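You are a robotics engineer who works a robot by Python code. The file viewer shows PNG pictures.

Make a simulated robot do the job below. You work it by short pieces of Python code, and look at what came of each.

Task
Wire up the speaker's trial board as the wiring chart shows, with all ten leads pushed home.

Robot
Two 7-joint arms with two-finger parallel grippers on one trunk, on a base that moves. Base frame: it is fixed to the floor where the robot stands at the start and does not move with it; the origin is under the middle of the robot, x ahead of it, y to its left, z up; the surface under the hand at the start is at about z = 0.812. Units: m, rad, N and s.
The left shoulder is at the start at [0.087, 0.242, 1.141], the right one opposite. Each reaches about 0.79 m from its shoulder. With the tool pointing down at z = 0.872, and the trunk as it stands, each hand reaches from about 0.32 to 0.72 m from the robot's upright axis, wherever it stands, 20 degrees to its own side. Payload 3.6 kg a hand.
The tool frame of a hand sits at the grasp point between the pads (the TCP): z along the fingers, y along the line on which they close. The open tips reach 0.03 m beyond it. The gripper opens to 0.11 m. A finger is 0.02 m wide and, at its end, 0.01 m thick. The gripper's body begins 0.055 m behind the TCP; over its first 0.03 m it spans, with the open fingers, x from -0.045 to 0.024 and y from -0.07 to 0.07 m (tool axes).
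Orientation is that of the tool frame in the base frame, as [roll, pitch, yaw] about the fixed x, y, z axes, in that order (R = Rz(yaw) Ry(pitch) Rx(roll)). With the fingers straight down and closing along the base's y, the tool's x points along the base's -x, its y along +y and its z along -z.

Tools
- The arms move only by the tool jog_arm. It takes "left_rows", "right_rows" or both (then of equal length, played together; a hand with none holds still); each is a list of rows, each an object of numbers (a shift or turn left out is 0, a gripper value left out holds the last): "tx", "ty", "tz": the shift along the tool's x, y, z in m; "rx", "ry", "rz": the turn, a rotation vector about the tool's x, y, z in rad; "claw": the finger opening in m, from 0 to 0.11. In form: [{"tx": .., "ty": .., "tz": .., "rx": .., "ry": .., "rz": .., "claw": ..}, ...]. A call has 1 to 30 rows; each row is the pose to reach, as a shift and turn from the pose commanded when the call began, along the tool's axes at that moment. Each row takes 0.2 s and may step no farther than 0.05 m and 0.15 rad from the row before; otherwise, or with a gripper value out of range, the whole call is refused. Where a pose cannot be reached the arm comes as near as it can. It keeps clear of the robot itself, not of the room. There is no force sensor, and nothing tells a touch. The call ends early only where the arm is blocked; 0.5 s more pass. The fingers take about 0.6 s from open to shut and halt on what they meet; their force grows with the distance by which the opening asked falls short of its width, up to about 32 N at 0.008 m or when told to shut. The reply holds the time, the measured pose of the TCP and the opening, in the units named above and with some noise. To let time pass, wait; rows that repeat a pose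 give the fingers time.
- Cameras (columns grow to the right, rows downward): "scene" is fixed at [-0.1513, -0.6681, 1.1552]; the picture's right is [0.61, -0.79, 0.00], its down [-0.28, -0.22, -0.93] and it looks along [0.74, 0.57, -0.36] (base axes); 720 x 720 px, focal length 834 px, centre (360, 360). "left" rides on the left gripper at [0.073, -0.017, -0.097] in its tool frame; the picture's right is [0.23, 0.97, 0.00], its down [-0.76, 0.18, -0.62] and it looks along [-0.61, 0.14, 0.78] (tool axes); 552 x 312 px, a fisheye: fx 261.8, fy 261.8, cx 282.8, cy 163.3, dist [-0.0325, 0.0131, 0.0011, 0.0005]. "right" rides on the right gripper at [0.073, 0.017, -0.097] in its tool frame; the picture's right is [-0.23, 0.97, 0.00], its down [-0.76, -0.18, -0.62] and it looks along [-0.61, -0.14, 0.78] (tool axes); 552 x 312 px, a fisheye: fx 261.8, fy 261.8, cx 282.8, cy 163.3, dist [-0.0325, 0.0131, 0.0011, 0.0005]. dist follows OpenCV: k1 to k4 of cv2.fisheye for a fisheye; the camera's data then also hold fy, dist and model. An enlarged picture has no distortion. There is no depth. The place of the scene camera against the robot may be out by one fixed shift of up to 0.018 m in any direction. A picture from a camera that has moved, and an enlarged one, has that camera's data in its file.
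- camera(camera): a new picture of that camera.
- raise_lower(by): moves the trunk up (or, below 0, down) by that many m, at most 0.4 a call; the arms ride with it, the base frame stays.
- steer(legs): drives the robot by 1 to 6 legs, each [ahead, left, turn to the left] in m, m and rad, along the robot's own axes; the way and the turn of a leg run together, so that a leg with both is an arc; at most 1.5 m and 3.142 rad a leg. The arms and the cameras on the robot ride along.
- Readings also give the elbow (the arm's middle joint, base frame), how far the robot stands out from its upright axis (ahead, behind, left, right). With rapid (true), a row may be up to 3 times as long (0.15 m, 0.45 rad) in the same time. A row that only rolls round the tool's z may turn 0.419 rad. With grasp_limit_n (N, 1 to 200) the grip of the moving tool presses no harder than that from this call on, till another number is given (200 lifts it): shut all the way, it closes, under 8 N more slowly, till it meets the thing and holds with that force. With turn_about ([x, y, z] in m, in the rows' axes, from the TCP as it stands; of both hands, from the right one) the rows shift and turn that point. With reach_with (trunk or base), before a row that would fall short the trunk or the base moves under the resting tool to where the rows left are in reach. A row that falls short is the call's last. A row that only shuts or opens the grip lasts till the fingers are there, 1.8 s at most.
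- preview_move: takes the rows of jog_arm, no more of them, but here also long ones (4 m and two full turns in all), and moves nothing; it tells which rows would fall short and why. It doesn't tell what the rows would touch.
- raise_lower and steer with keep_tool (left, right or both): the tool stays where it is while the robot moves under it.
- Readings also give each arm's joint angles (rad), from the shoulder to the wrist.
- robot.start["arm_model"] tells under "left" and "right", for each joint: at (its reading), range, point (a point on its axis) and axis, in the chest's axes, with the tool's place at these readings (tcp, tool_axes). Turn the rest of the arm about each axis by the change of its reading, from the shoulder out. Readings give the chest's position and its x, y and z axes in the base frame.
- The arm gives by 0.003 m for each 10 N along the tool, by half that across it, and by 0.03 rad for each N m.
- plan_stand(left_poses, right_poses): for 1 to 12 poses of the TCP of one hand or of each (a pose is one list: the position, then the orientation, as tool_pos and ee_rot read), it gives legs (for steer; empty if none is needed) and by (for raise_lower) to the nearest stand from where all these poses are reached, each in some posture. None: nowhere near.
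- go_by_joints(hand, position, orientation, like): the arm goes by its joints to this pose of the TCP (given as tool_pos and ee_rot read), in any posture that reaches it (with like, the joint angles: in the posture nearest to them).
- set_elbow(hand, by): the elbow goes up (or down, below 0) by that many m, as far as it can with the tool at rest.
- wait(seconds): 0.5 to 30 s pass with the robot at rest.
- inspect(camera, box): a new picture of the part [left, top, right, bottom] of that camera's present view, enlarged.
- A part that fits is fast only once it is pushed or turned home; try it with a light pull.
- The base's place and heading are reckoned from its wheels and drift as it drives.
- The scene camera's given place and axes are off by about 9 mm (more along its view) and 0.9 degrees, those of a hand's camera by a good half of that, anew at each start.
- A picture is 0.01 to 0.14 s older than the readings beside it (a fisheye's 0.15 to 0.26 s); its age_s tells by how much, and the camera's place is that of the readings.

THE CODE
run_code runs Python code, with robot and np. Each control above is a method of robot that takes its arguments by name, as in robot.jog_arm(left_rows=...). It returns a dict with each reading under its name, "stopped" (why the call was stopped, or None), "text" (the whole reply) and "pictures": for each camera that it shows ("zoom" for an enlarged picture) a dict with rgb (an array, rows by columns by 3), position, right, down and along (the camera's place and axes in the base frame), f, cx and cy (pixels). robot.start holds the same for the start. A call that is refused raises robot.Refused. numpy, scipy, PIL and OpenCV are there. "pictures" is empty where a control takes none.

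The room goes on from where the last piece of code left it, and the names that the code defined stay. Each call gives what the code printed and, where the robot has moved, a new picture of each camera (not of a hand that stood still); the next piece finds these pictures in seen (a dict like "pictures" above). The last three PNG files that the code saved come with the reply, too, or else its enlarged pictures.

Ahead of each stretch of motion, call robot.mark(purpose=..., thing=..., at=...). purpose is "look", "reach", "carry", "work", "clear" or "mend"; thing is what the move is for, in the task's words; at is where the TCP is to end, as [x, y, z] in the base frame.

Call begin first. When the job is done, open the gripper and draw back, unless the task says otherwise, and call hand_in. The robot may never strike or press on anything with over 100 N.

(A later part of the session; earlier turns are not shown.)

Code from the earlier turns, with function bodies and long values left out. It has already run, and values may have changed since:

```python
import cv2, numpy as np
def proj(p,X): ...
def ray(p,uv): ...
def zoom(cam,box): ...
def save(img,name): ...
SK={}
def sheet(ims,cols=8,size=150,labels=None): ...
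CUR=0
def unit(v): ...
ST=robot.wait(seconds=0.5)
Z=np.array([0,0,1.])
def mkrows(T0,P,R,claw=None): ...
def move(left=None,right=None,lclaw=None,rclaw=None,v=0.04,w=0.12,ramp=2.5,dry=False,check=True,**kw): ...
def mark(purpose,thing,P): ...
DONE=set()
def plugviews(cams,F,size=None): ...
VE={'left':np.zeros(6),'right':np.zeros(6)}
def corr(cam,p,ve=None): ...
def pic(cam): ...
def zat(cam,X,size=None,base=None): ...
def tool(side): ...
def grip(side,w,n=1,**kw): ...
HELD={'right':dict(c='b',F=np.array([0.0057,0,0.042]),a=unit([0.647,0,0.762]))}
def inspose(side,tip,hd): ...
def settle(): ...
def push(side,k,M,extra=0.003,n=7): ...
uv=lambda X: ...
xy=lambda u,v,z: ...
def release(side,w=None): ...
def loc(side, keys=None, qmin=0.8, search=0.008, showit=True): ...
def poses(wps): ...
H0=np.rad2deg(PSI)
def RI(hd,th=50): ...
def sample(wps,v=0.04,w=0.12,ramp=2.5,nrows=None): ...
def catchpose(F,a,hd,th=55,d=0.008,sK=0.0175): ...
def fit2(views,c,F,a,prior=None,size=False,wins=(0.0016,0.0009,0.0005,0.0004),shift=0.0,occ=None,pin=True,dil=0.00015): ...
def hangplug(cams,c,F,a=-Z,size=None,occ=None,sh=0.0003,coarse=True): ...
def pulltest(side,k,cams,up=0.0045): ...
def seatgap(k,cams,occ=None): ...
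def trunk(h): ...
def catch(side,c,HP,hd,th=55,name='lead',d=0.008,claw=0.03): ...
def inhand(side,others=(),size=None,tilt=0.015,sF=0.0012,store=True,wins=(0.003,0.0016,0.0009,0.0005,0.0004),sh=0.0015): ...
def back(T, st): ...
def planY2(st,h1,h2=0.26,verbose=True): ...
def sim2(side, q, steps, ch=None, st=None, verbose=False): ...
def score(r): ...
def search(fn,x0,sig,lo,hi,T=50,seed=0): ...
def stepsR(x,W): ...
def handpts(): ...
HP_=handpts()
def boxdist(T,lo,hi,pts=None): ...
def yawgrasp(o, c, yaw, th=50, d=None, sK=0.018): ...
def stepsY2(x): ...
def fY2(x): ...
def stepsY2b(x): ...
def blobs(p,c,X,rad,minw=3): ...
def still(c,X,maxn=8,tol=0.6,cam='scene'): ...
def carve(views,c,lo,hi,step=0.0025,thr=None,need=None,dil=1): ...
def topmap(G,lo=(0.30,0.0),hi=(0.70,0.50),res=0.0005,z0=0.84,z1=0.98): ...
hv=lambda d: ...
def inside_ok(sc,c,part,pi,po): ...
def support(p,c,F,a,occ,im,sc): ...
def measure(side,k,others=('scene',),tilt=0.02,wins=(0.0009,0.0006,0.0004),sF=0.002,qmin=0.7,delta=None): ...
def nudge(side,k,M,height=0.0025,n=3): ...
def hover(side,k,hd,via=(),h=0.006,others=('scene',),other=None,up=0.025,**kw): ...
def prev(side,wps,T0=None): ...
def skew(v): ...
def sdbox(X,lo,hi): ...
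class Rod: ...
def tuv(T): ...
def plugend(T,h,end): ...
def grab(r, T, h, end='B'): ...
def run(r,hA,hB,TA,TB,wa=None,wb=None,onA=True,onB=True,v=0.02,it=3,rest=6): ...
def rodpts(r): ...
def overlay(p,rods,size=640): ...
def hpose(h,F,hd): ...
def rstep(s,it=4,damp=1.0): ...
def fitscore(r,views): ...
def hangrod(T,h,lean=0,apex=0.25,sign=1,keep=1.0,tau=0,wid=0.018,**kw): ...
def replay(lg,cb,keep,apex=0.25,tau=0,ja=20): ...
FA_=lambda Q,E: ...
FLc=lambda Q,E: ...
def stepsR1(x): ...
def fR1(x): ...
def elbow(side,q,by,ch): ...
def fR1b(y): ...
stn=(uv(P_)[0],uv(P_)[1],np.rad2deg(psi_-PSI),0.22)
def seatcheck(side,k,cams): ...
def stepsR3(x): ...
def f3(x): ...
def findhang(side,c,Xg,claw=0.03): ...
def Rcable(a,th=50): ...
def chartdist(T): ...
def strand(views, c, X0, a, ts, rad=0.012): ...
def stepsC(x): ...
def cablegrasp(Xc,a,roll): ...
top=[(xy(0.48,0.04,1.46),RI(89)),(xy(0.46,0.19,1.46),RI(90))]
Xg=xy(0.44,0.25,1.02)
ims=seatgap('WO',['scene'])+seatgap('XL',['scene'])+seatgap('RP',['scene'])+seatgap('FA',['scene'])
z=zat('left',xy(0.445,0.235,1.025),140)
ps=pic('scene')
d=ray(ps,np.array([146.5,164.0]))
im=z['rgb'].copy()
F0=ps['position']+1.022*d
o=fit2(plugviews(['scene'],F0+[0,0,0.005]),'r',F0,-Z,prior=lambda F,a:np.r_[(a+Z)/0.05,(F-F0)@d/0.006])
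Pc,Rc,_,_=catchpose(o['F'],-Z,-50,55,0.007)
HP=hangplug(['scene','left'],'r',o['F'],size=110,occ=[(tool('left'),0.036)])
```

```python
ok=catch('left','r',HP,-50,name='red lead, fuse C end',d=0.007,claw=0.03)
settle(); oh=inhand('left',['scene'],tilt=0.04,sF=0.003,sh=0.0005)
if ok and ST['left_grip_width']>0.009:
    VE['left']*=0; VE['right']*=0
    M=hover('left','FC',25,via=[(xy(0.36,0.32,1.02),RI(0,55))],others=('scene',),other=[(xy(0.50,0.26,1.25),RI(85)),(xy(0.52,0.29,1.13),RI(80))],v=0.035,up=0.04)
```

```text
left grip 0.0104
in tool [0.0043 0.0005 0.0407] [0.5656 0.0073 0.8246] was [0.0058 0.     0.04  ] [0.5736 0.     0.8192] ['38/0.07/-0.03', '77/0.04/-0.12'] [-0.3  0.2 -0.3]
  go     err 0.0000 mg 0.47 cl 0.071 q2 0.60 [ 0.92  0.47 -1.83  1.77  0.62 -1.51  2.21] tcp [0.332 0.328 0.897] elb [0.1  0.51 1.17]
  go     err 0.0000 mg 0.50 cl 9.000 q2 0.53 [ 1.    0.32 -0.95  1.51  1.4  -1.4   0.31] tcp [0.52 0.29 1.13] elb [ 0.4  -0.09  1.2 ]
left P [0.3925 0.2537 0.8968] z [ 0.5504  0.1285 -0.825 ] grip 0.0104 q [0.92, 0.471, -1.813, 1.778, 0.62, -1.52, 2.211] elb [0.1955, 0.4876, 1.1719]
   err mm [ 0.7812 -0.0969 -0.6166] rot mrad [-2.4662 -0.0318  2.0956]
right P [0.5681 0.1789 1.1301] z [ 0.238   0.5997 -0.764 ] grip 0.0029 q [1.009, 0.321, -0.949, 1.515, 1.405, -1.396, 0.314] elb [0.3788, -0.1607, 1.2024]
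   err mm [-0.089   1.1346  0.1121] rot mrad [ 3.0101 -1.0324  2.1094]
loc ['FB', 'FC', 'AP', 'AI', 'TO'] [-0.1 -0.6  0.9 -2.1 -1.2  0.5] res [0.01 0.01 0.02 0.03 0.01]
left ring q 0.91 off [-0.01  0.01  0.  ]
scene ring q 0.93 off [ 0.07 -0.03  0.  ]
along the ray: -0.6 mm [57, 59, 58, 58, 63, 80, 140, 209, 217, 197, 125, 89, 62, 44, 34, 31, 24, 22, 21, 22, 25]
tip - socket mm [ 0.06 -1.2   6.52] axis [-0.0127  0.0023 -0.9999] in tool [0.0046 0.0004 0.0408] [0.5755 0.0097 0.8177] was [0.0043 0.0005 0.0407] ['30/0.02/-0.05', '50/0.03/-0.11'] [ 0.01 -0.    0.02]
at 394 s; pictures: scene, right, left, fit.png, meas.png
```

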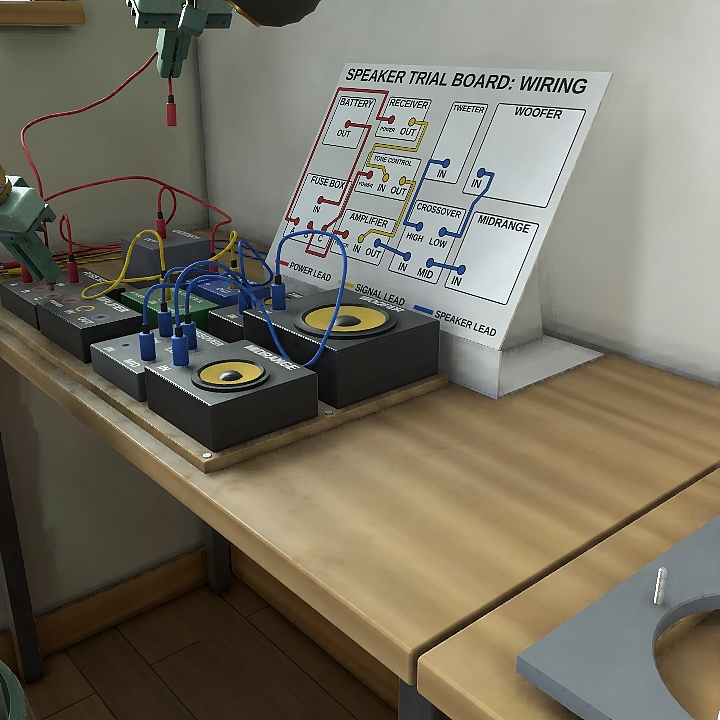

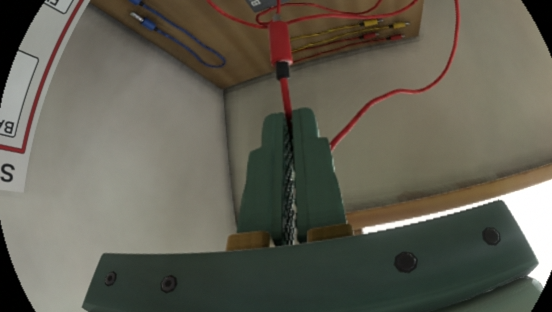

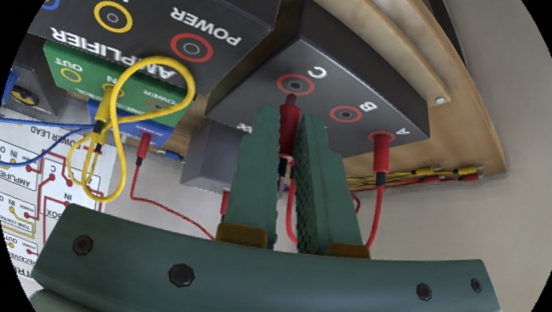

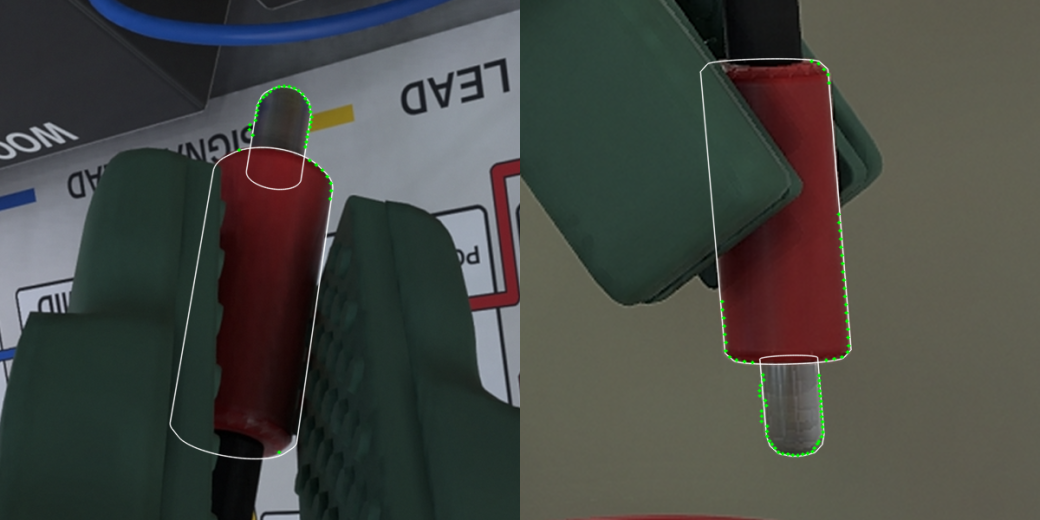

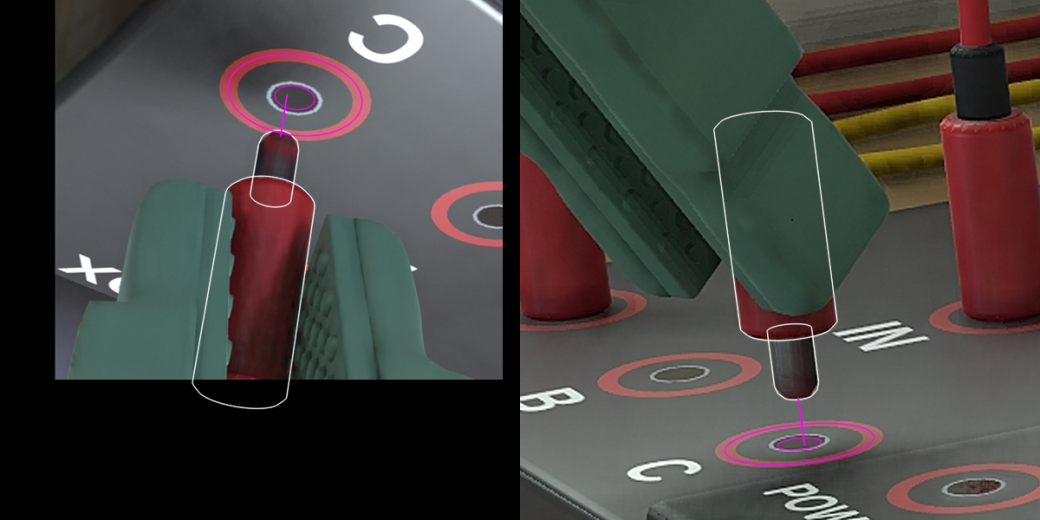

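```python
import inspect as _i
r=push('left','FC',M,extra=0.0055,n=5)
seatcheck('left','FC',['scene'])
```

```text
asked [ -0.6332   1.3024 -21.551 ] reading moved [ -2.    1.  -16.4] grip 0.0104
FC scene F - socket [ 0.06 -0.03 -0.2 ] ['14/0.05/-0.06']
at 397 s; pictures: scene, left, seat.png
```

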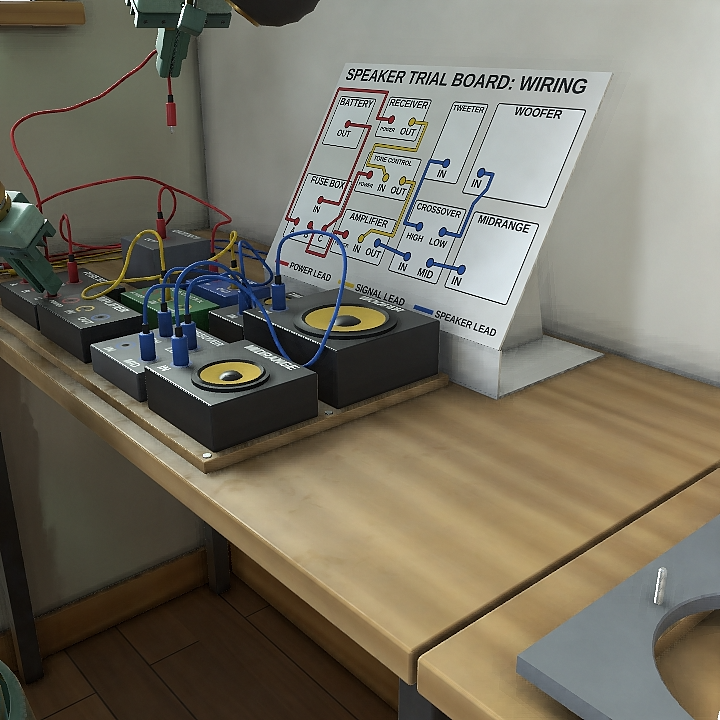

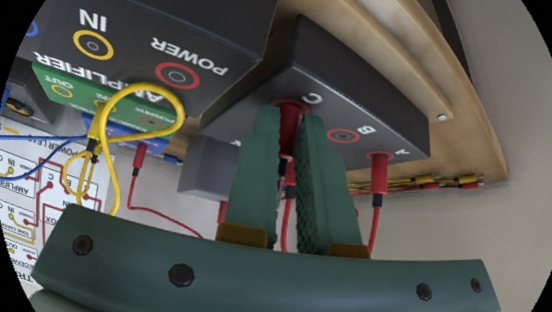

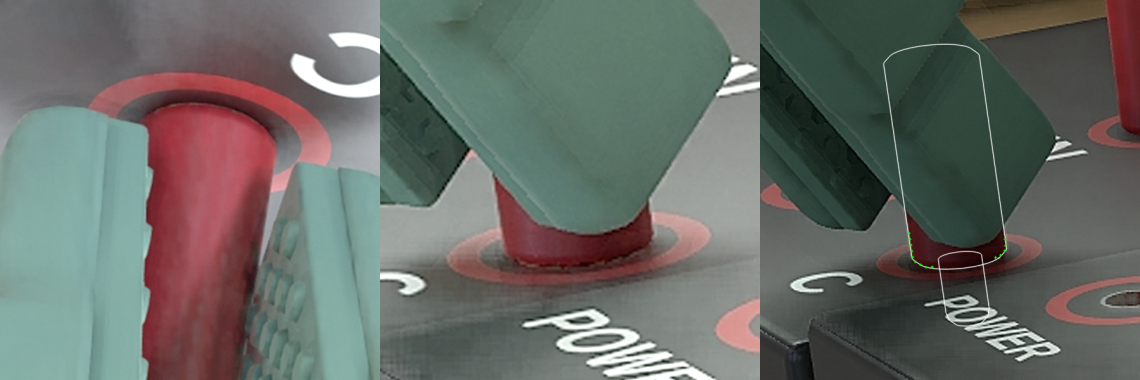

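```python
pulltest('left','FC',['left','scene'],up=0.0065); print(ST['left_tool_pos'])
```

```text
reading moved [0.5 0.3 0.3]
[0.3862, 0.2673, 0.8809]
at 398 s; pictures: scene, seat.png
```

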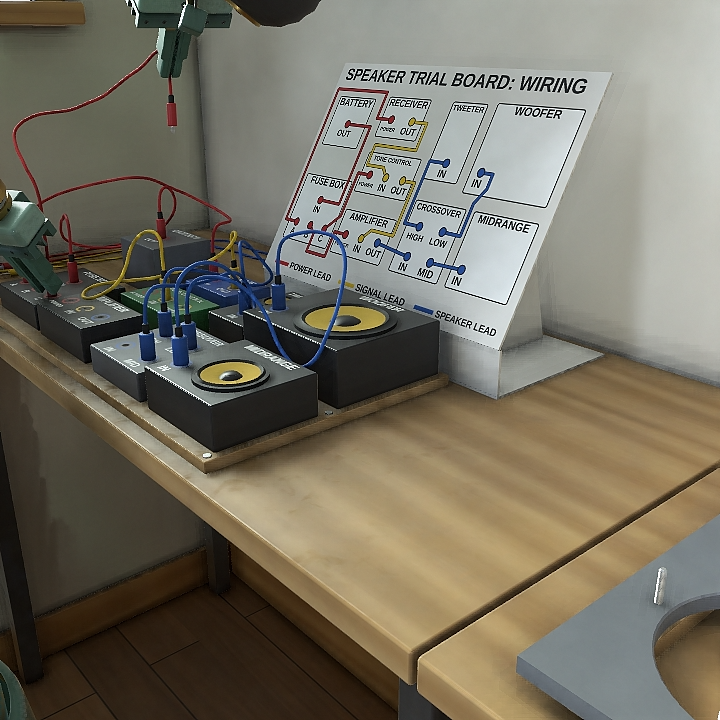

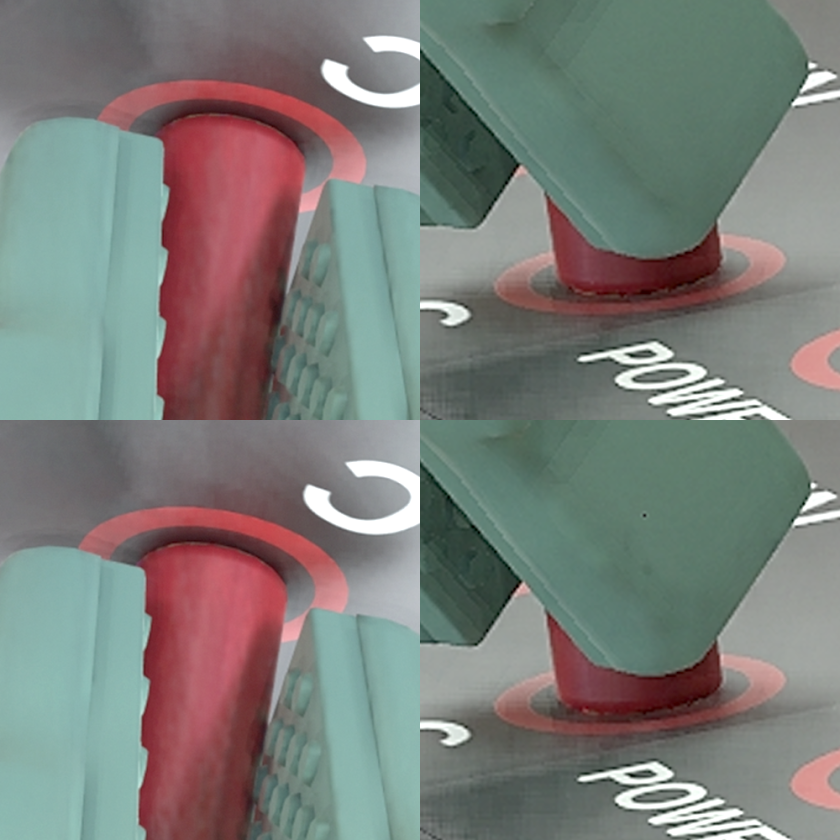

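```python
DONE.add('FC')
ps,pl,pr_=pic('scene'),pic('left'),pic('right')
save(sheet([ps['rgb'][0:360,0:360],pl['rgb'],pr_['rgb']],3,560),'v.png')
print(HELD, uv(tool('right')[0]), uv(tool('left')[0]))
```

```text
{'right': {'c': 'r', 'F': array([0.0466, 0.    , 0.0782]), 'a': array([0.6378, 0.    , 0.7702]), 'name': 'third red power lead'}, 'left': {'c': 'r', 'F': array([0.0046, 0.0004, 0.0408]), 'a': array([0.5755, 0.0097, 0.8177]), 'name': 'red lead, fuse C end'}} [0.5181 0.2916 1.1306] [0.3318 0.3284 0.8827]
at 398 s; pictures: v.png
```

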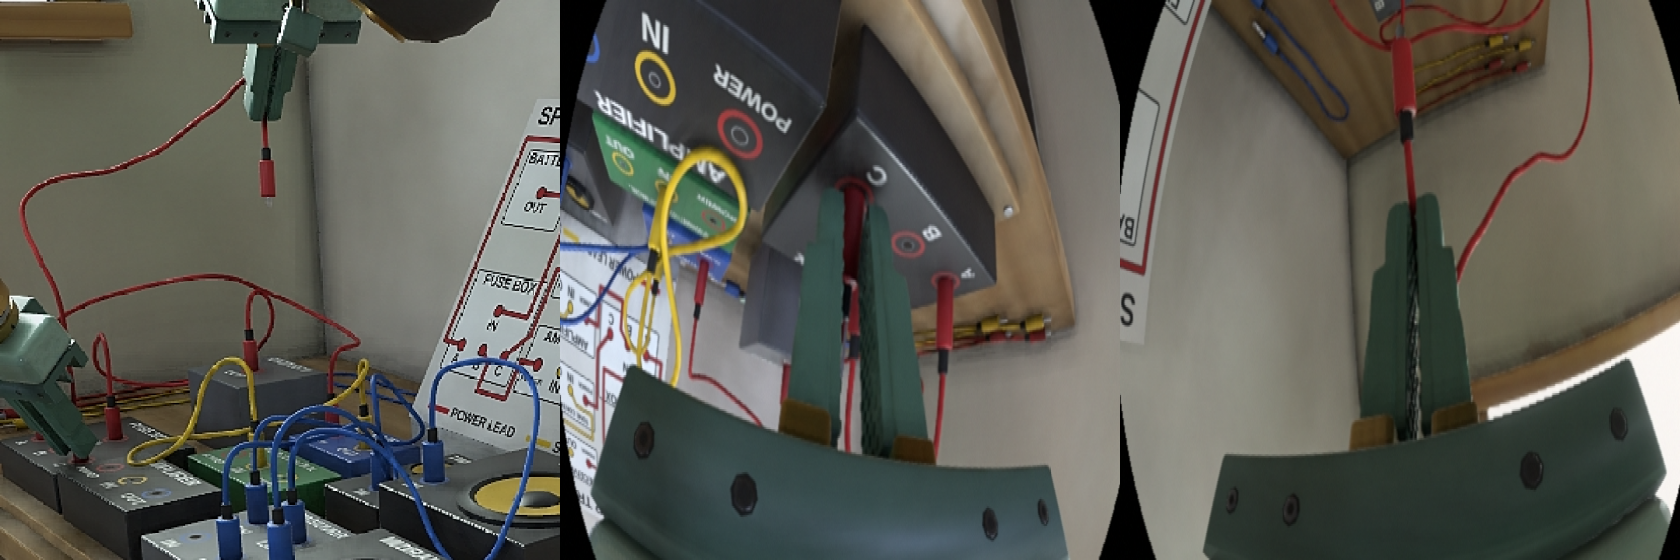

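```python
T=tool('right'); Fg=T[0]+T[1]@HELD['right']['F']; print(uv(Fg))
HP=hangplug(['scene','right'],'r',Fg,size=100)
cs=corr('scene',dict(ps,stand=CUR)); cr=corr('right',dict(pr_,stand=CUR,ve=VE['right'].copy()))
```

```text
[0.5204 0.3064 1.0408]
[0.5179 0.3044 1.0443] [-0.055 -0.033 -0.998] ['122/0.04/-0.14', '99/0.04/-0.07'] [-0.5  0.4  0.1  0.   0.   0. ]
at 398 s; pictures: fit.png
```

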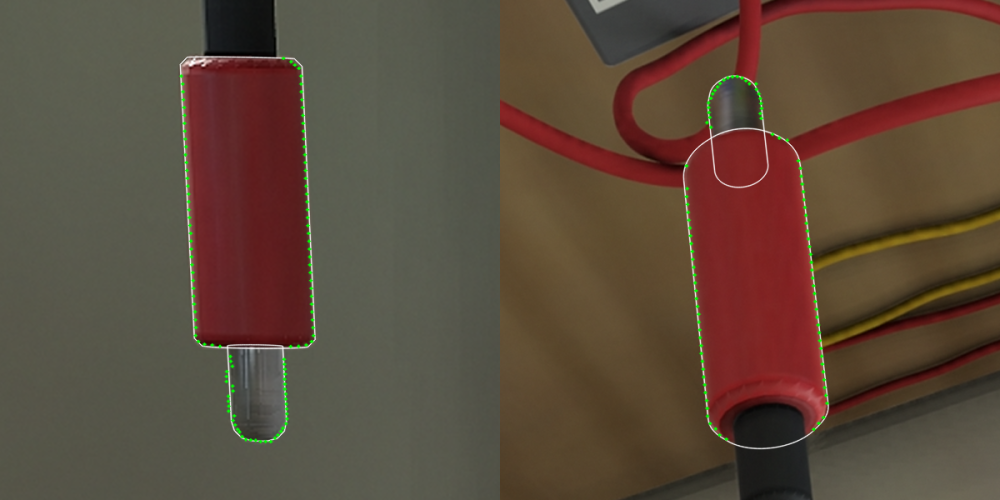

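```python
G=carve([ps,pr_],'r',(0.3,0.25,0.95),(0.6,0.6,1.2),step=0.002,dil=0)
import matplotlib; matplotlib.use('Agg'); import matplotlib.pyplot as plt
fig,ax=plt.subplots(1,3,figsize=(16,6))
ax[0].scatter(-G[:,1],G[:,0],c=G[:,2],s=3); ax[0].set_title('top -v,u'); ax[1].scatter(-G[:,1],G[:,2],c=G[:,0],s=3); ax[2].scatter(G[:,0],G[:,2],c=G[:,1],s=3)
for a in ax: a.set_aspect('equal'); a.grid()
plt.savefig('c.png',dpi=80); plt.close()
```

```text
Traceback (most recent call last):
  File "code214", line 2, in <module>
    import matplotlib; matplotlib.use('Agg'); import matplotlib.pyplot as plt
    ^^^^^^^^^^^^^^^^^
ModuleNotFoundError: No module named 'matplotlib'
at 398 s; pictures: none, as the robot has not moved
```

```python
from scipy.cluster.hierarchy import fclusterdata
def clus(G,cell=0.015):
    k=np.round(G/cell).astype(int); d={}
    for a,g in zip(map(tuple,k),G): d.setdefault(a,[]).append(g)
    return np.array([np.r_[np.mean(v,0),len(v)] for v in d.values()])
C=clus(G,0.025); C=C[np.argsort(-C[:,2])]; print(np.round(C[C[:,3]>2],3))
```

```text
[[  0.468   0.258   1.124   4.   ]
 [  0.49    0.309   1.117   8.   ]
 [  0.498   0.326   1.117  70.   ]
 [  0.469   0.275   1.117  15.   ]
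 [  0.484   0.303   1.115  11.   ]
 [  0.504   0.342   1.115  19.   ]
 [  0.466   0.285   1.112   3.   ]
 [  0.491   0.331   1.111  31.   ]
 [  0.445   0.256   1.109   9.   ]
 [  0.47    0.302   1.108  43.   ]
 [  0.496   0.351   1.107 111.   ]
 [  0.476   0.326   1.104  86.   ]
 [  0.498   0.375   1.101 123.   ]
 [  0.461   0.325   1.096   4.   ]
 [  0.476   0.351   1.095 146.   ]
 [  0.501   0.399   1.095  93.   ]
 [  0.52    0.304   1.093  70.   ]
 [  0.431   0.278   1.093  11.   ]
 [  0.524   0.314   1.092   5.   ]
 [  0.493   0.254   1.092   5.   ]
 [  0.48    0.372   1.091  78.   ]
 [  0.506   0.421   1.091  17.   ]
 [  0.462   0.345   1.09    9.   ]
 [  0.484   0.39    1.088   5.   ]
 [  0.465   0.36    1.086   8.   ]
 [  0.492   0.41    1.086   5.   ]
 [  0.461   0.358   1.085   4.   ]
 [  0.498   0.426   1.084  28.   ]
 [  0.47    0.377   1.083  84.   ]
 [  0.418   0.299   1.081  13.   ]
 [  0.472   0.4     1.078 125.   ]
 [  0.456   0.379   1.077  59.   ]
 [  0.412   0.311   1.076   4.   ]
 [  0.496   0.452   1.075  34.   ]
 [  0.476   0.425   1.073 104.   ]
 [  0.406   0.325   1.072   9.   ]
 [  0.449   0.397   1.07  102.   ]
 [  0.508   0.28    1.069 100.   ]
 [  0.518   0.3     1.068 210.   ]
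 [  0.479   0.449   1.068 106.   ]
 [  0.511   0.292   1.068  45.   ]
 [  0.494   0.476   1.068  88.   ]
 [  0.514   0.285   1.067   8.   ]
 [  0.397   0.351   1.066  15.   ]
 [  0.502   0.498   1.065  94.   ]
 [  0.434   0.4     1.065  18.   ]
 [  0.483   0.471   1.065  40.   ]
 [  0.525   0.317   1.065   5.   ]
 [  0.515   0.526   1.064  13.   ]
 [  0.51    0.518   1.064  15.   ]
 [  0.391   0.373   1.064   9.   ]
 [  0.389   0.382   1.062   9.   ]
 [  0.482   0.479   1.062  15.   ]
 [  0.429   0.409   1.062  15.   ]
 [  0.515   0.534   1.062   8.   ]
 [  0.494   0.504   1.061  77.   ]
 [  0.514   0.286   1.06    4.   ]
 [  0.388   0.397   1.06   15.   ]
 [  0.42    0.417   1.06   16.   ]
 [  0.485   0.496   1.06   18.   ]
 [  0.501   0.525   1.059 146.   ]
 [  0.518   0.552   1.059  92.   ]
 [  0.385   0.404   1.058  15.   ]
 [  0.399   0.428   1.057  69.   ]
 [  0.509   0.28    1.056  53.   ]
 [  0.511   0.294   1.056  68.   ]
 [  0.505   0.548   1.055 105.   ]
 [  0.521   0.575   1.055 117.   ]
 [  0.519   0.303   1.054 440.   ]
 [  0.391   0.446   1.052  40.   ]
 [  0.509   0.571   1.052  34.   ]
 [  0.523   0.593   1.052  72.   ]
 [  0.527   0.322   1.051 323.   ]
 [  0.376   0.428   1.048  92.   ]
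 [  0.383   0.448   1.048  45.   ]
 [  0.388   0.468   1.044   4.   ]
 [  0.534   0.341   1.044  24.   ]
 [  0.385   0.473   1.041  22.   ]
 [  0.538   0.348   1.04    3.   ]
 [  0.385   0.485   1.036   4.   ]
 [  0.359   0.42    1.032  21.   ]
 [  0.385   0.494   1.032  15.   ]
 [  0.389   0.507   1.025  23.   ]
 [  0.355   0.405   1.02   24.   ]
 [  0.393   0.521   1.017  15.   ]
 [  0.397   0.533   1.011  15.   ]
 [  0.354   0.392   1.009  11.   ]
 [  0.403   0.551   1.005  52.   ]
 [  0.354   0.382   1.001  17.   ]
 [  0.41    0.571   0.999  35.   ]
 [  0.415   0.582   0.996  19.   ]
 [  0.419   0.593   0.992  28.   ]
 [  0.483   0.383   0.973  12.   ]
 [  0.502   0.381   0.972  19.   ]
 [  0.498   0.389   0.971  34.   ]
 [  0.474   0.397   0.97   83.   ]
 [  0.522   0.375   0.966  11.   ]
 [  0.453   0.407   0.966  54.   ]
 [  0.433   0.397   0.966  21.   ]
 [  0.525   0.392   0.966  38.   ]
 [  0.451   0.416   0.964  29.   ]
 [  0.526   0.361   0.964   6.   ]
 [  0.536   0.416   0.962   3.   ]
 [  0.535   0.399   0.962  24.   ]
 [  0.443   0.423   0.961  36.   ]
 [  0.528   0.362   0.96    3.   ]
 [  0.426   0.429   0.958  62.   ]
 [  0.55    0.425   0.956 187.   ]
 [  0.553   0.45    0.956 170.   ]
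 [  0.532   0.372   0.956  60.   ]
 [  0.555   0.469   0.955  54.   ]
 [  0.548   0.401   0.955 207.   ]
 [  0.4     0.485   0.954  10.   ]
 [  0.546   0.376   0.953  30.   ]
 [  0.404   0.433   0.952  44.   ]
 [  0.402   0.491   0.951  12.   ]
 [  0.444   0.472   0.951  46.   ]
 [  0.568   0.47    0.951  38.   ]
 [  0.566   0.453   0.951  48.   ]
 [  0.407   0.439   0.951  12.   ]
 [  0.381   0.422   0.951   8.   ]]
at 398 s; pictures: none, as the robot has not moved
```

```python
from scipy.spatial import cKDTree
print(HP_.shape,HP_.min(0),HP_.max(0)); 
def hpts(side,T):
    X=HP_.copy()
    return T[0]+X@T[1].T
TR=tool('right'); tr=cKDTree(hpts('right',TR))
for hd in (-20,-30,-40,-50,-60):
    for th in (50,55):
        Pc,Rc,_,_=catchpose(HP['F'],HP['a'],hd,th,0.007); print(hd,th,np.round(uv(Pc),3),'hand-hand %.3f'%tr.query(hpts('left',(Pc,Rc)))[0].min(), robot.preview_move(left_rows=mkrows(tool('left'),*sample([tool('left'),(xy(0.32,0.33,1.08),RI(0)),(Pc,Rc)],0.04,0.12,2.5)))['text'][:150])
```

```text
(165, 3) [-0.055 -0.07  -0.23 ] [ 0.055  0.07  -0.055]
-20 50 [0.501 0.312 1.079] hand-hand 0.004 every row is in reach
-20 55 [0.503 0.312 1.081] hand-hand 0.000 every row is in reach
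-30 50 [0.503 0.315 1.079] hand-hand 0.007 every row is in reach
-30 55 [0.504 0.315 1.081] hand-hand 0.009 every row is in reach
-40 50 [0.505 0.318 1.078] hand-hand 0.007 every row is in reach
-40 55 [0.506 0.317 1.081] hand-hand 0.003 every row is in reach
-50 50 [0.507 0.321 1.078] hand-hand 0.015 every row is in reach
-50 55 [0.508 0.32  1.08 ] hand-hand 0.011 every row is in reach
-60 50 [0.51  0.323 1.078] hand-hand 0.023 every row is in reach
-60 55 [0.511 0.321 1.08 ] hand-hand 0.013 every row is in reach
at 398 s; pictures: scene
```

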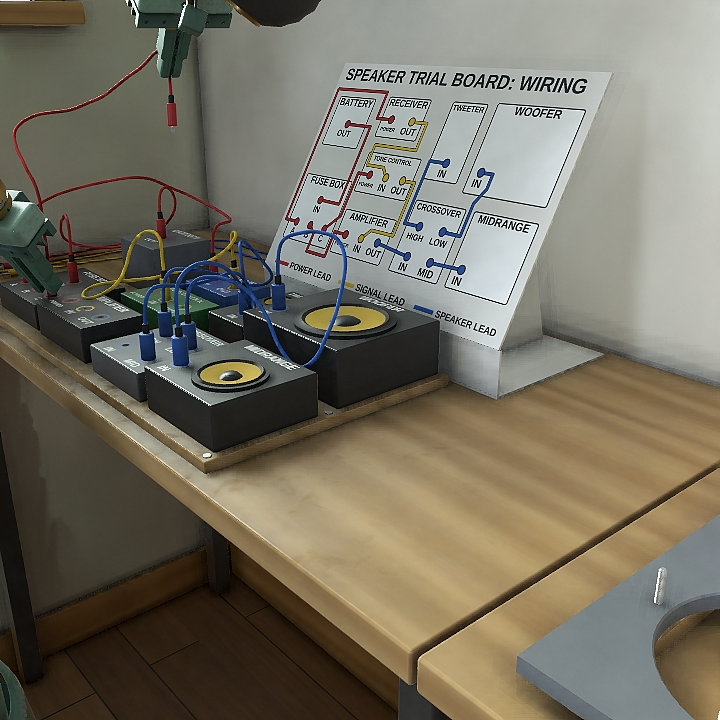

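```python
def boxpts(lo,hi,s=0.004):
    ax=[np.linspace(a,b,max(2,int(np.ceil((b-a)/s))+1)) for a,b in zip(lo,hi)]; g=np.stack(np.meshgrid(*ax,indexing='ij'),-1).reshape(-1,3)
    return g[((np.abs(g-lo)<1e-9)|(np.abs(g-hi)<1e-9)).any(1)]
def handcloud(side,w):
    s=-1 if side=='left' else 1; P=[boxpts(np.array([-0.045,-0.07,-0.085]),np.array([0.024,0.07,-0.055])),boxpts(np.array([-0.05,-0.05,-0.2]),np.array([0.04,0.05,-0.085]),0.008),boxpts(np.array([0.03,s*0.017-0.025,-0.135]),np.array([0.095,s*0.017+0.025,-0.085]),0.008)]
    for sg in (-1,1):
        for z0,z1,t,xw in ((0.0,0.03,0.010,0.010),(-0.03,0.0,0.015,0.012),(-0.055,-0.03,0.021,0.016)):
            ys=sorted([sg*w/2,sg*(w/2+t)]); P.append(boxpts(np.array([-xw,ys[0],z0]),np.array([xw,ys[1],z1]),0.003))
    return np.vstack(P)
def wc(side,T,w): return T[0]+handcloud(side,w)@T[1].T
ps=pic('scene'); im=ps['rgb'].copy()
for s,w in(('left',0.0105),('right',0.003)):
    for p in proj(ps,wc(s,tool(s),w))[::3]:
        if 0<=p[0]<720 and 0<=p[1]<720: im[int(p[1]),int(p[0])]=(255,0,255)
save(sheet([im[0:200,80:280],ps['rgb'][0:200,80:280],im[150:350,0:200]],3,520),'v.png')
tr=cKDTree(wc('right',TR,0.003))
for hd in (-40,-50,-60,-70,-80,-100):
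    o=[]
    for th in (48,52,55):
        Pc,Rc,_,_=catchpose(HP['F'],HP['a'],hd,th,0.007); X=wc('left',(Pc,Rc),0.028); d,j=tr.query(X); i=d.argmin(); o.append('%d: %.3f L%s R%s'%(th,d[i],np.round((X[i]-Pc)@Rc,3),np.round((tr.data[j[i]]-TR[0])@TR[1],3)))
    print(hd,*o,sep='\n   ')
```

```text
-40
   48: 0.008 L[-0.05  -0.05  -0.116] R[-0.045  0.07  -0.055]
   52: 0.003 L[-0.045 -0.07  -0.085] R[-0.011  0.062 -0.055]
   55: 0.001 L[-0.045 -0.07  -0.085] R[-0.01   0.058 -0.055]
-50
   48: 0.014 L[-0.012 -0.014 -0.009] R[0.01  0.011 0.03 ]
   52: 0.011 L[-0.045 -0.07  -0.085] R[-0.022  0.07  -0.055]
   55: 0.007 L[-0.05  -0.05  -0.108] R[-0.045  0.058 -0.055]
-60
   48: 0.015 L[-0.012 -0.014 -0.006] R[0.01  0.011 0.03 ]
   52: 0.013 L[-0.012 -0.014 -0.009] R[0.01  0.011 0.03 ]
   55: 0.011 L[-0.012 -0.014 -0.009] R[0.01  0.011 0.03 ]
-70
   48: 0.016 L[-0.016 -0.014 -0.03 ] R[-0.01   0.011  0.03 ]
   52: 0.013 L[-0.016 -0.014 -0.03 ] R[-0.01   0.011  0.03 ]
   55: 0.011 L[-0.016 -0.014 -0.03 ] R[-0.01   0.011  0.03 ]
-80
   48: 0.015 L[-0.016 -0.014 -0.03 ] R[-0.01   0.011  0.03 ]
   52: 0.012 L[-0.016 -0.014 -0.03 ] R[-0.01   0.011  0.03 ]
   55: 0.009 L[-0.016 -0.014 -0.03 ] R[-0.01   0.011  0.03 ]
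-100
   48: 0.018 L[-0.016 -0.014 -0.03 ] R[-0.01   0.011  0.03 ]
   52: 0.014 L[-0.016 -0.014 -0.03 ] R[-0.01   0.011  0.03 ]
   55: 0.011 L[-0.016 -0.014 -0.03 ] R[-0.01   0.011  0.03 ]
at 398 s; pictures: v.png
```

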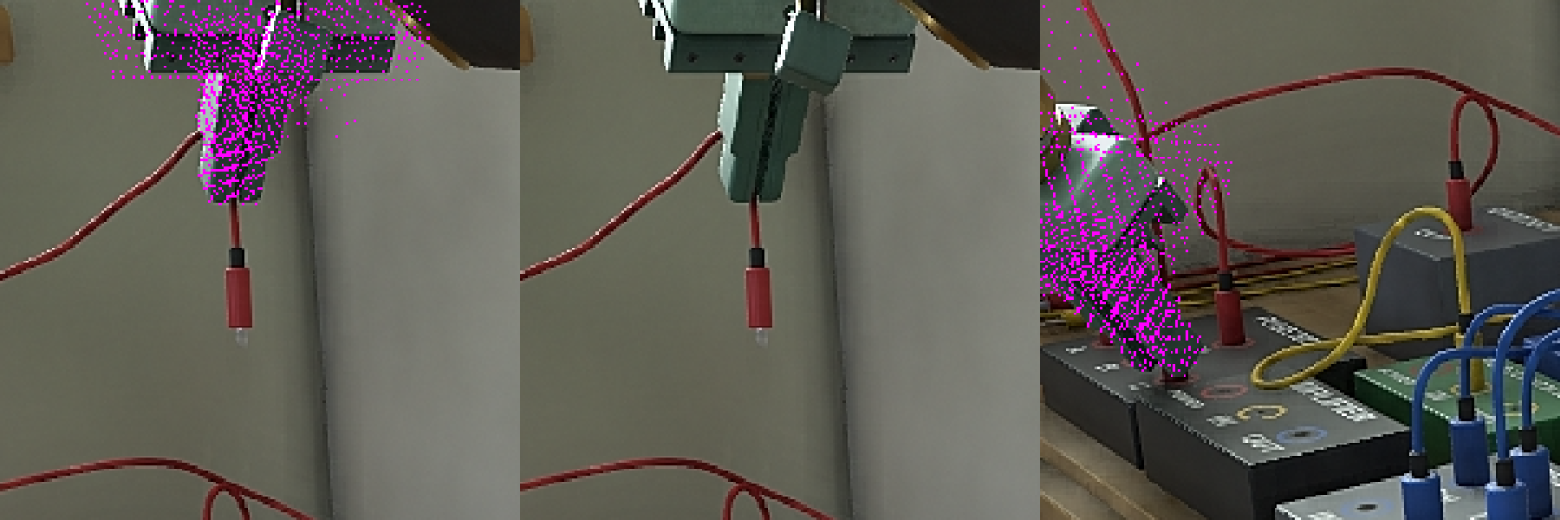

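```python
T=tool('left'); Pc,Rc,Ft,at=catchpose(HP['F'],HP['a'],-55,50,0.007); hvec=unit(Rc[:,2]*[1,1,0])
wl=[(T[0]-0.04*T[1][:,2],T[1]),(xy(0.315,0.315,1.0),RI(8,52)),(xy(0.365,0.315,1.07),RI(-12,50)),(xy(0.44,0.322,1.075),RI(-45,50)),(Pc-0.035*hvec,Rc)]
sl=np.array([(0.349,0.337,0.89),(0.35,0.345,0.94),(0.354,0.382,1.001),(0.355,0.405,1.02),(0.359,0.42,1.032),(0.376,0.428,1.048),(0.399,0.428,1.057),(0.42,0.417,1.06),(0.434,0.4,1.065),(0.456,0.379,1.077),(0.476,0.351,1.095),(0.498,0.326,1.117)]); SL=np.array([xy(*s) for s in sl]); SL=np.vstack([np.linspace(a,b,5) for a,b in zip(SL[:-1],SL[1:])])
ts=cKDTree(SL); tp=cKDTree(HP['F']+np.linspace(-0.06,0.009,20)[:,None]*HP['a'])
for P,R in poses([T]+wl):
    X=wc('left',(P,R),0.028); print(np.round(uv(P),3),'hand %.3f slack %.3f plug %.3f'%(tr.query(X)[0].min(),ts.query(X)[0].min(),tp.query(X)[0].min()))
r=sim2('left',ST['left_joint angles'],[('go',wl),('go',[(Pc,Rc)])],st=stn,verbose=True)
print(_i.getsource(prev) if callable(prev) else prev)
```

```text
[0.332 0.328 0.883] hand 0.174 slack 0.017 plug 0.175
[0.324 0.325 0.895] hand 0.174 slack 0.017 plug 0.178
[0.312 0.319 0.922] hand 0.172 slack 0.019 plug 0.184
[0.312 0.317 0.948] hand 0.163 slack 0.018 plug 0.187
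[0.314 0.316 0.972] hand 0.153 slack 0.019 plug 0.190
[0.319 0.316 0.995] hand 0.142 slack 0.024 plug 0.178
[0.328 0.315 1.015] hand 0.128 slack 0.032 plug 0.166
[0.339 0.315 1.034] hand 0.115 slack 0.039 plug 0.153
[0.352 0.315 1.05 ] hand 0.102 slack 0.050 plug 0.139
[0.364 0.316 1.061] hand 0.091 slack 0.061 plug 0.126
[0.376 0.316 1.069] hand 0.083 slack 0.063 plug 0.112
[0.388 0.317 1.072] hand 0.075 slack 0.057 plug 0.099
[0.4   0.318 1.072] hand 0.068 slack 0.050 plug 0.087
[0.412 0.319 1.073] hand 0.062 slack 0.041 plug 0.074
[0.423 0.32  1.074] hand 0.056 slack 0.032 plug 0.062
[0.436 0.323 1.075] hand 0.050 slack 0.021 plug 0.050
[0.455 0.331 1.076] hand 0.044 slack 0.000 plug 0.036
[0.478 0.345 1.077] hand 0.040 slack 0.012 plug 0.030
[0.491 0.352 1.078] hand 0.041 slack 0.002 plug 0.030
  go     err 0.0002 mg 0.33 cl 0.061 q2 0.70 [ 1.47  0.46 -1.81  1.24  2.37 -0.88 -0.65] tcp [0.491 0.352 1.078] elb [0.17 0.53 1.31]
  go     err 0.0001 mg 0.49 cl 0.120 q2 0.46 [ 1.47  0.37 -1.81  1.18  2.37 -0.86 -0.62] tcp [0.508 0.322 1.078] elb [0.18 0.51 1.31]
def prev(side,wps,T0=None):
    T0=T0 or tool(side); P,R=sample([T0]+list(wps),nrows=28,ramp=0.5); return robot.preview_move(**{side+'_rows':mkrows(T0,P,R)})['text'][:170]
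at 398 s; pictures: none, as the robot has not moved
```

```python
wl[3]=(xy(0.452,0.318,1.075),RI(-47,50))
mark('clear','red lead, fuse C end',wl[0][0]); release('left'); VE['left']*=0
mark('reach','hanging plug of the red lead for the tone control',wl[-1][0])
r=move(left=wl,lclaw=([0,0.3,0.6,1],[0.021,0.021,0.028,0.028]),v=0.03,ramp=(2.5,4)); settle()
```

```text
left grip 0.0215
left P [0.5531 0.2454 1.0792] z [ 0.2037 -0.6041 -0.7704] grip 0.0278 q [1.452, 0.464, -1.766, 1.241, 2.34, -0.908, -0.614] elb [0.2599, 0.4985, 1.3125]
   err mm [0.9708 1.0975 1.0796] rot mrad [2.6669 6.1813 2.5629]
at 403 s; pictures: scene, left
```

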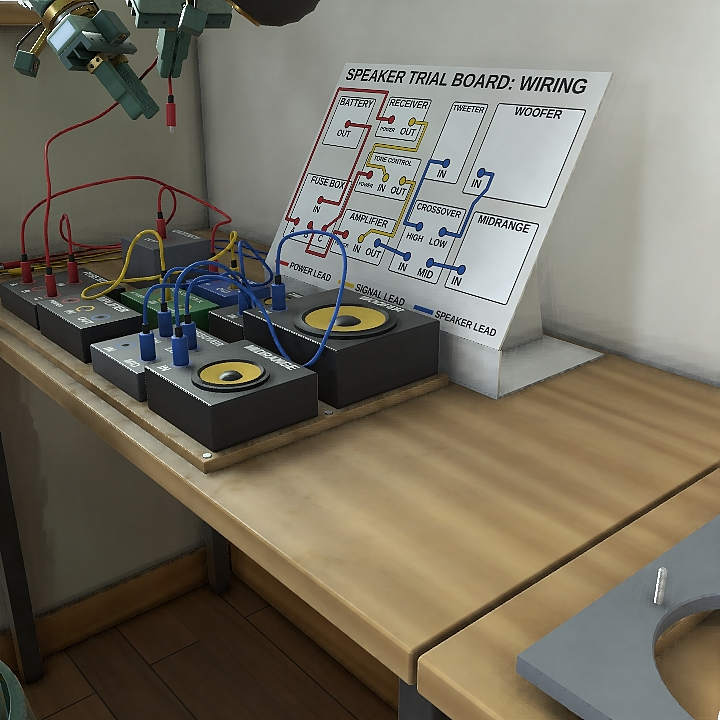

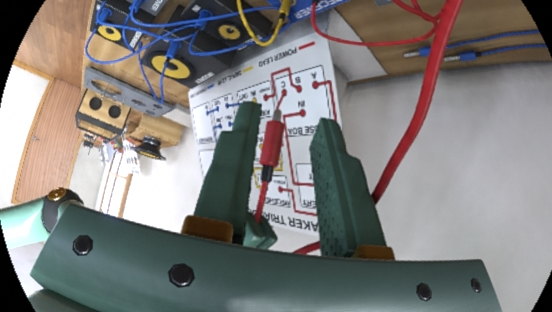

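```python
HP2=hangplug(['scene','left'],'r',HP['F'],HP['a'],size=92,occ=[(tool('left'),0.028)],coarse=False)
print((HP2['F']-HP['F'])*1000)
```

```text
[0.5179 0.307  1.0431] [-0.08  -0.008 -0.997] ['122/0.05/-0.11', '99/0.03/-0.05'] [-0.2  0.1 -0.6  0.   0.   0. ]
[ 0.5052  2.5674 -1.196 ]
at 403 s; pictures: fit.png
```

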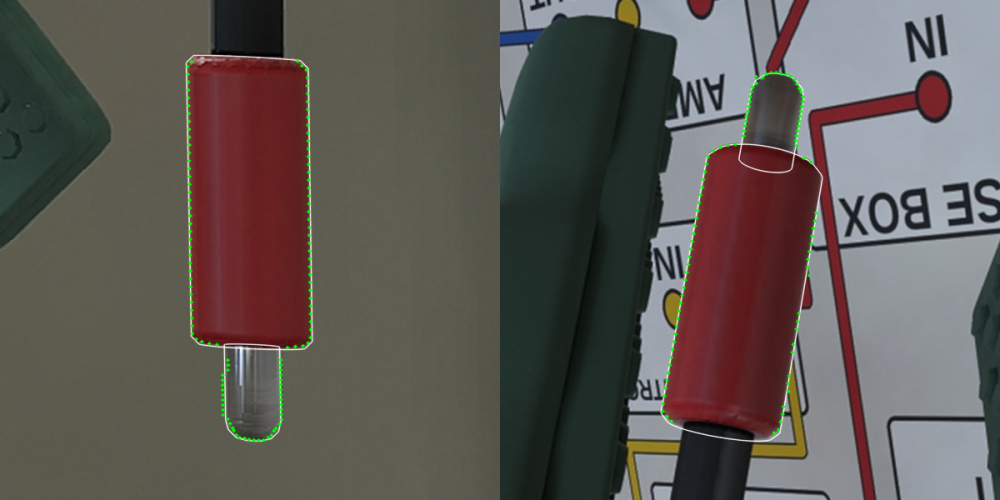

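```python
Pc,Rc,_,_=catchpose(HP2['F'],HP2['a'],-55,50,0.007); print('hand-hand',tr.query(wc('left',(Pc,Rc),0.028))[0].min())
ok=catch('left','r',HP2,-55,th=50,name='red lead, tone control end',d=0.007,claw=0.028)
settle(); o=inhand('left',['scene'],tilt=0.04,sF=0.003,sh=0.0005)
```

```text
hand-hand 0.013675024574581685
left grip 0.0103
in tool [0.007  0.0003 0.0384] [0.6533 0.0053 0.757 ] was [0.0066 0.     0.0386] [0.6428 0.     0.766 ] ['41/0.05/-0.06', '68/0.08/-0.09'] [ 0.3 -0.2  0.6]
at 406 s; pictures: scene, left, fit.png
```

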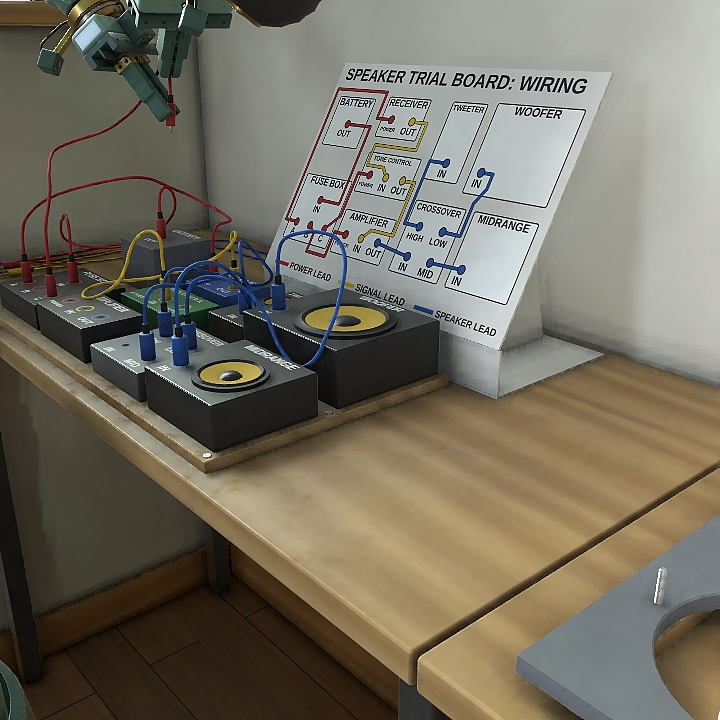

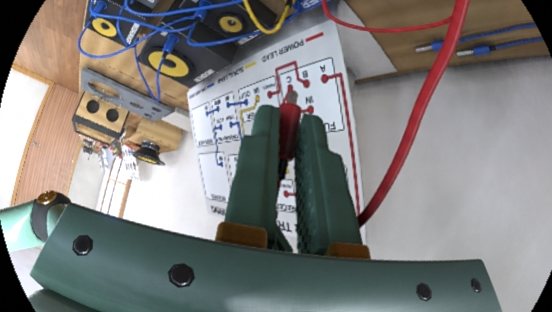

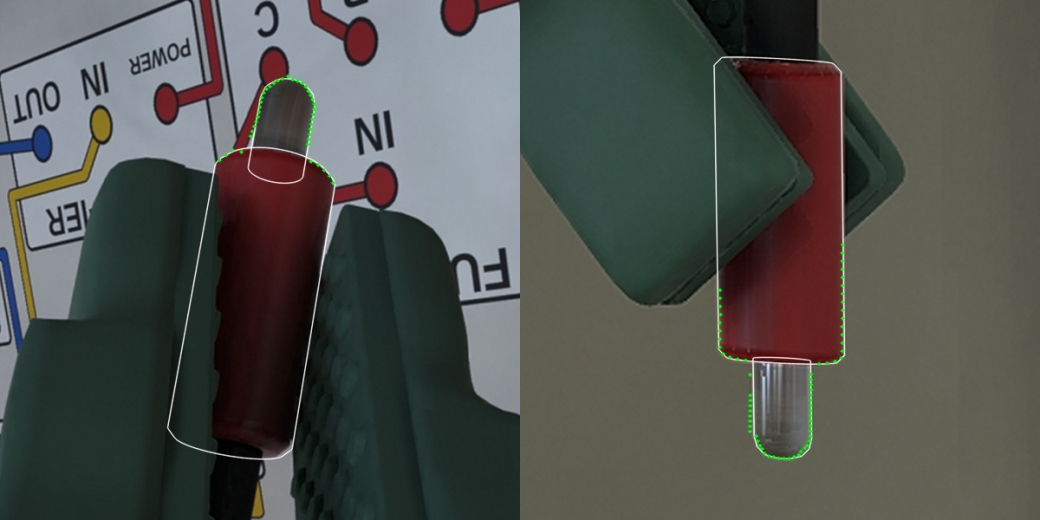

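```python
TRr=tool('right'); wr=[(TRr[0]-0.05*TRr[1][:,2],TRr[1]),(xy(0.48,0.14,1.17),RI(65)),(xy(0.46,0.06,1.12),RI(50))]
Ph,Rh=inspose('left',SK['TP']+[0,0,0.006],H0-5); print(uv(Ph))
wl=[(xy(0.485,0.325,1.065),RI(-28)),(xy(0.455,0.305,1.01),RI(-5)),(Ph+xy(0.003,0.017,0.05),Rh)]
a=sim2('right',ST['right_joint angles'],[('go',wr)],st=stn,verbose=True); b=sim2('left',ST['left_joint angles'],[('go',wl),('go',[(Ph,Rh)])],st=stn,verbose=True)
N=max(len(sample([tool(s)]+w,0.03,0.12,(2.5,4))[0]) for s,w in(('left',wl),('right',wr)))
A=sample([tool('left')]+wl,0.03,0.12,(2.5,4),N); B=sample([tool('right')]+wr,0.03,0.12,(2.5,4),N)
print([round(cKDTree(wc('right',(B[0][i],B[1][i]),0.02)).query(wc('left',(A[0][i],A[1][i]),0.011))[0].min(),3) for i in range(N)])
```

```text
[0.4334 0.2784 0.8932]
  go     err 0.0000 mg 0.14 cl 9.000 q2 1.02 [ 0.61  1.02 -0.83  2.37  1.11 -1.44  1.1 ] tcp [0.46 0.06 1.12] elb [ 0.34 -0.32  1.22]
  go     err 0.0002 mg 0.18 cl 0.116 q2 0.42 [ 1.22  0.36 -1.98  1.61  0.54 -0.93  1.71] tcp [0.436 0.295 0.943] elb [0.16 0.5  1.24]
  go     err 0.0000 mg 0.58 cl 0.118 q2 0.36 [ 1.1   0.28 -1.99  1.44  0.42 -0.87  1.74] tcp [0.433 0.278 0.893] elb [0.16 0.48 1.2 ]
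[np.float64(0.007), np.float64(0.016), np.float64(0.022), np.float64(0.037), np.float64(0.047), np.float64(0.061), np.float64(0.078), np.float64(0.095), np.float64(0.114), np.float64(0.135), np.float64(0.15), np.float64(0.158), np.float64(0.159)]
at 406 s; pictures: none, as the robot has not moved
```

```python
mark('clear','cable of the red lead',wr[-1][0]); grip('right',0.013); HELD.pop('right'); VE['left']*=0; VE['right']*=0
mark('carry','red lead, tone control end',wl[-1][0])
r=move(left=wl,right=wr,rclaw=([0,0.3,0.7,1],[0.013,0.013,0.03,0.03]),v=0.028,ramp=(3,4)); settle()
save(sheet([zoom('scene',[0,130,260,390])['rgb'],pic('right')['rgb']],2,780),'v.png')
```

```text
right grip 0.0132
left P [0.4865 0.2004 0.9421] z [ 0.6198 -0.1834 -0.7631] grip 0.0103 q [1.197, 0.368, -1.95, 1.607, 0.562, -0.944, 1.677] elb [0.2516, 0.4702, 1.2271]
   err mm [-1.0815  0.196  -1.0465] rot mrad [4.0695 8.4103 3.362 ]
right P [ 0.4636 -0.0365  1.1207] z [ 0.5075  0.3924 -0.7672] grip 0.0297 q [0.63, 1.031, -0.848, 2.374, 1.114, -1.436, 1.101] elb [0.277, -0.3725, 1.2226]
   err mm [ 1.0765 -1.3324  0.6545] rot mrad [-6.7903 -3.102  -0.3154]
at 410 s; pictures: scene, right, left, v.png
```

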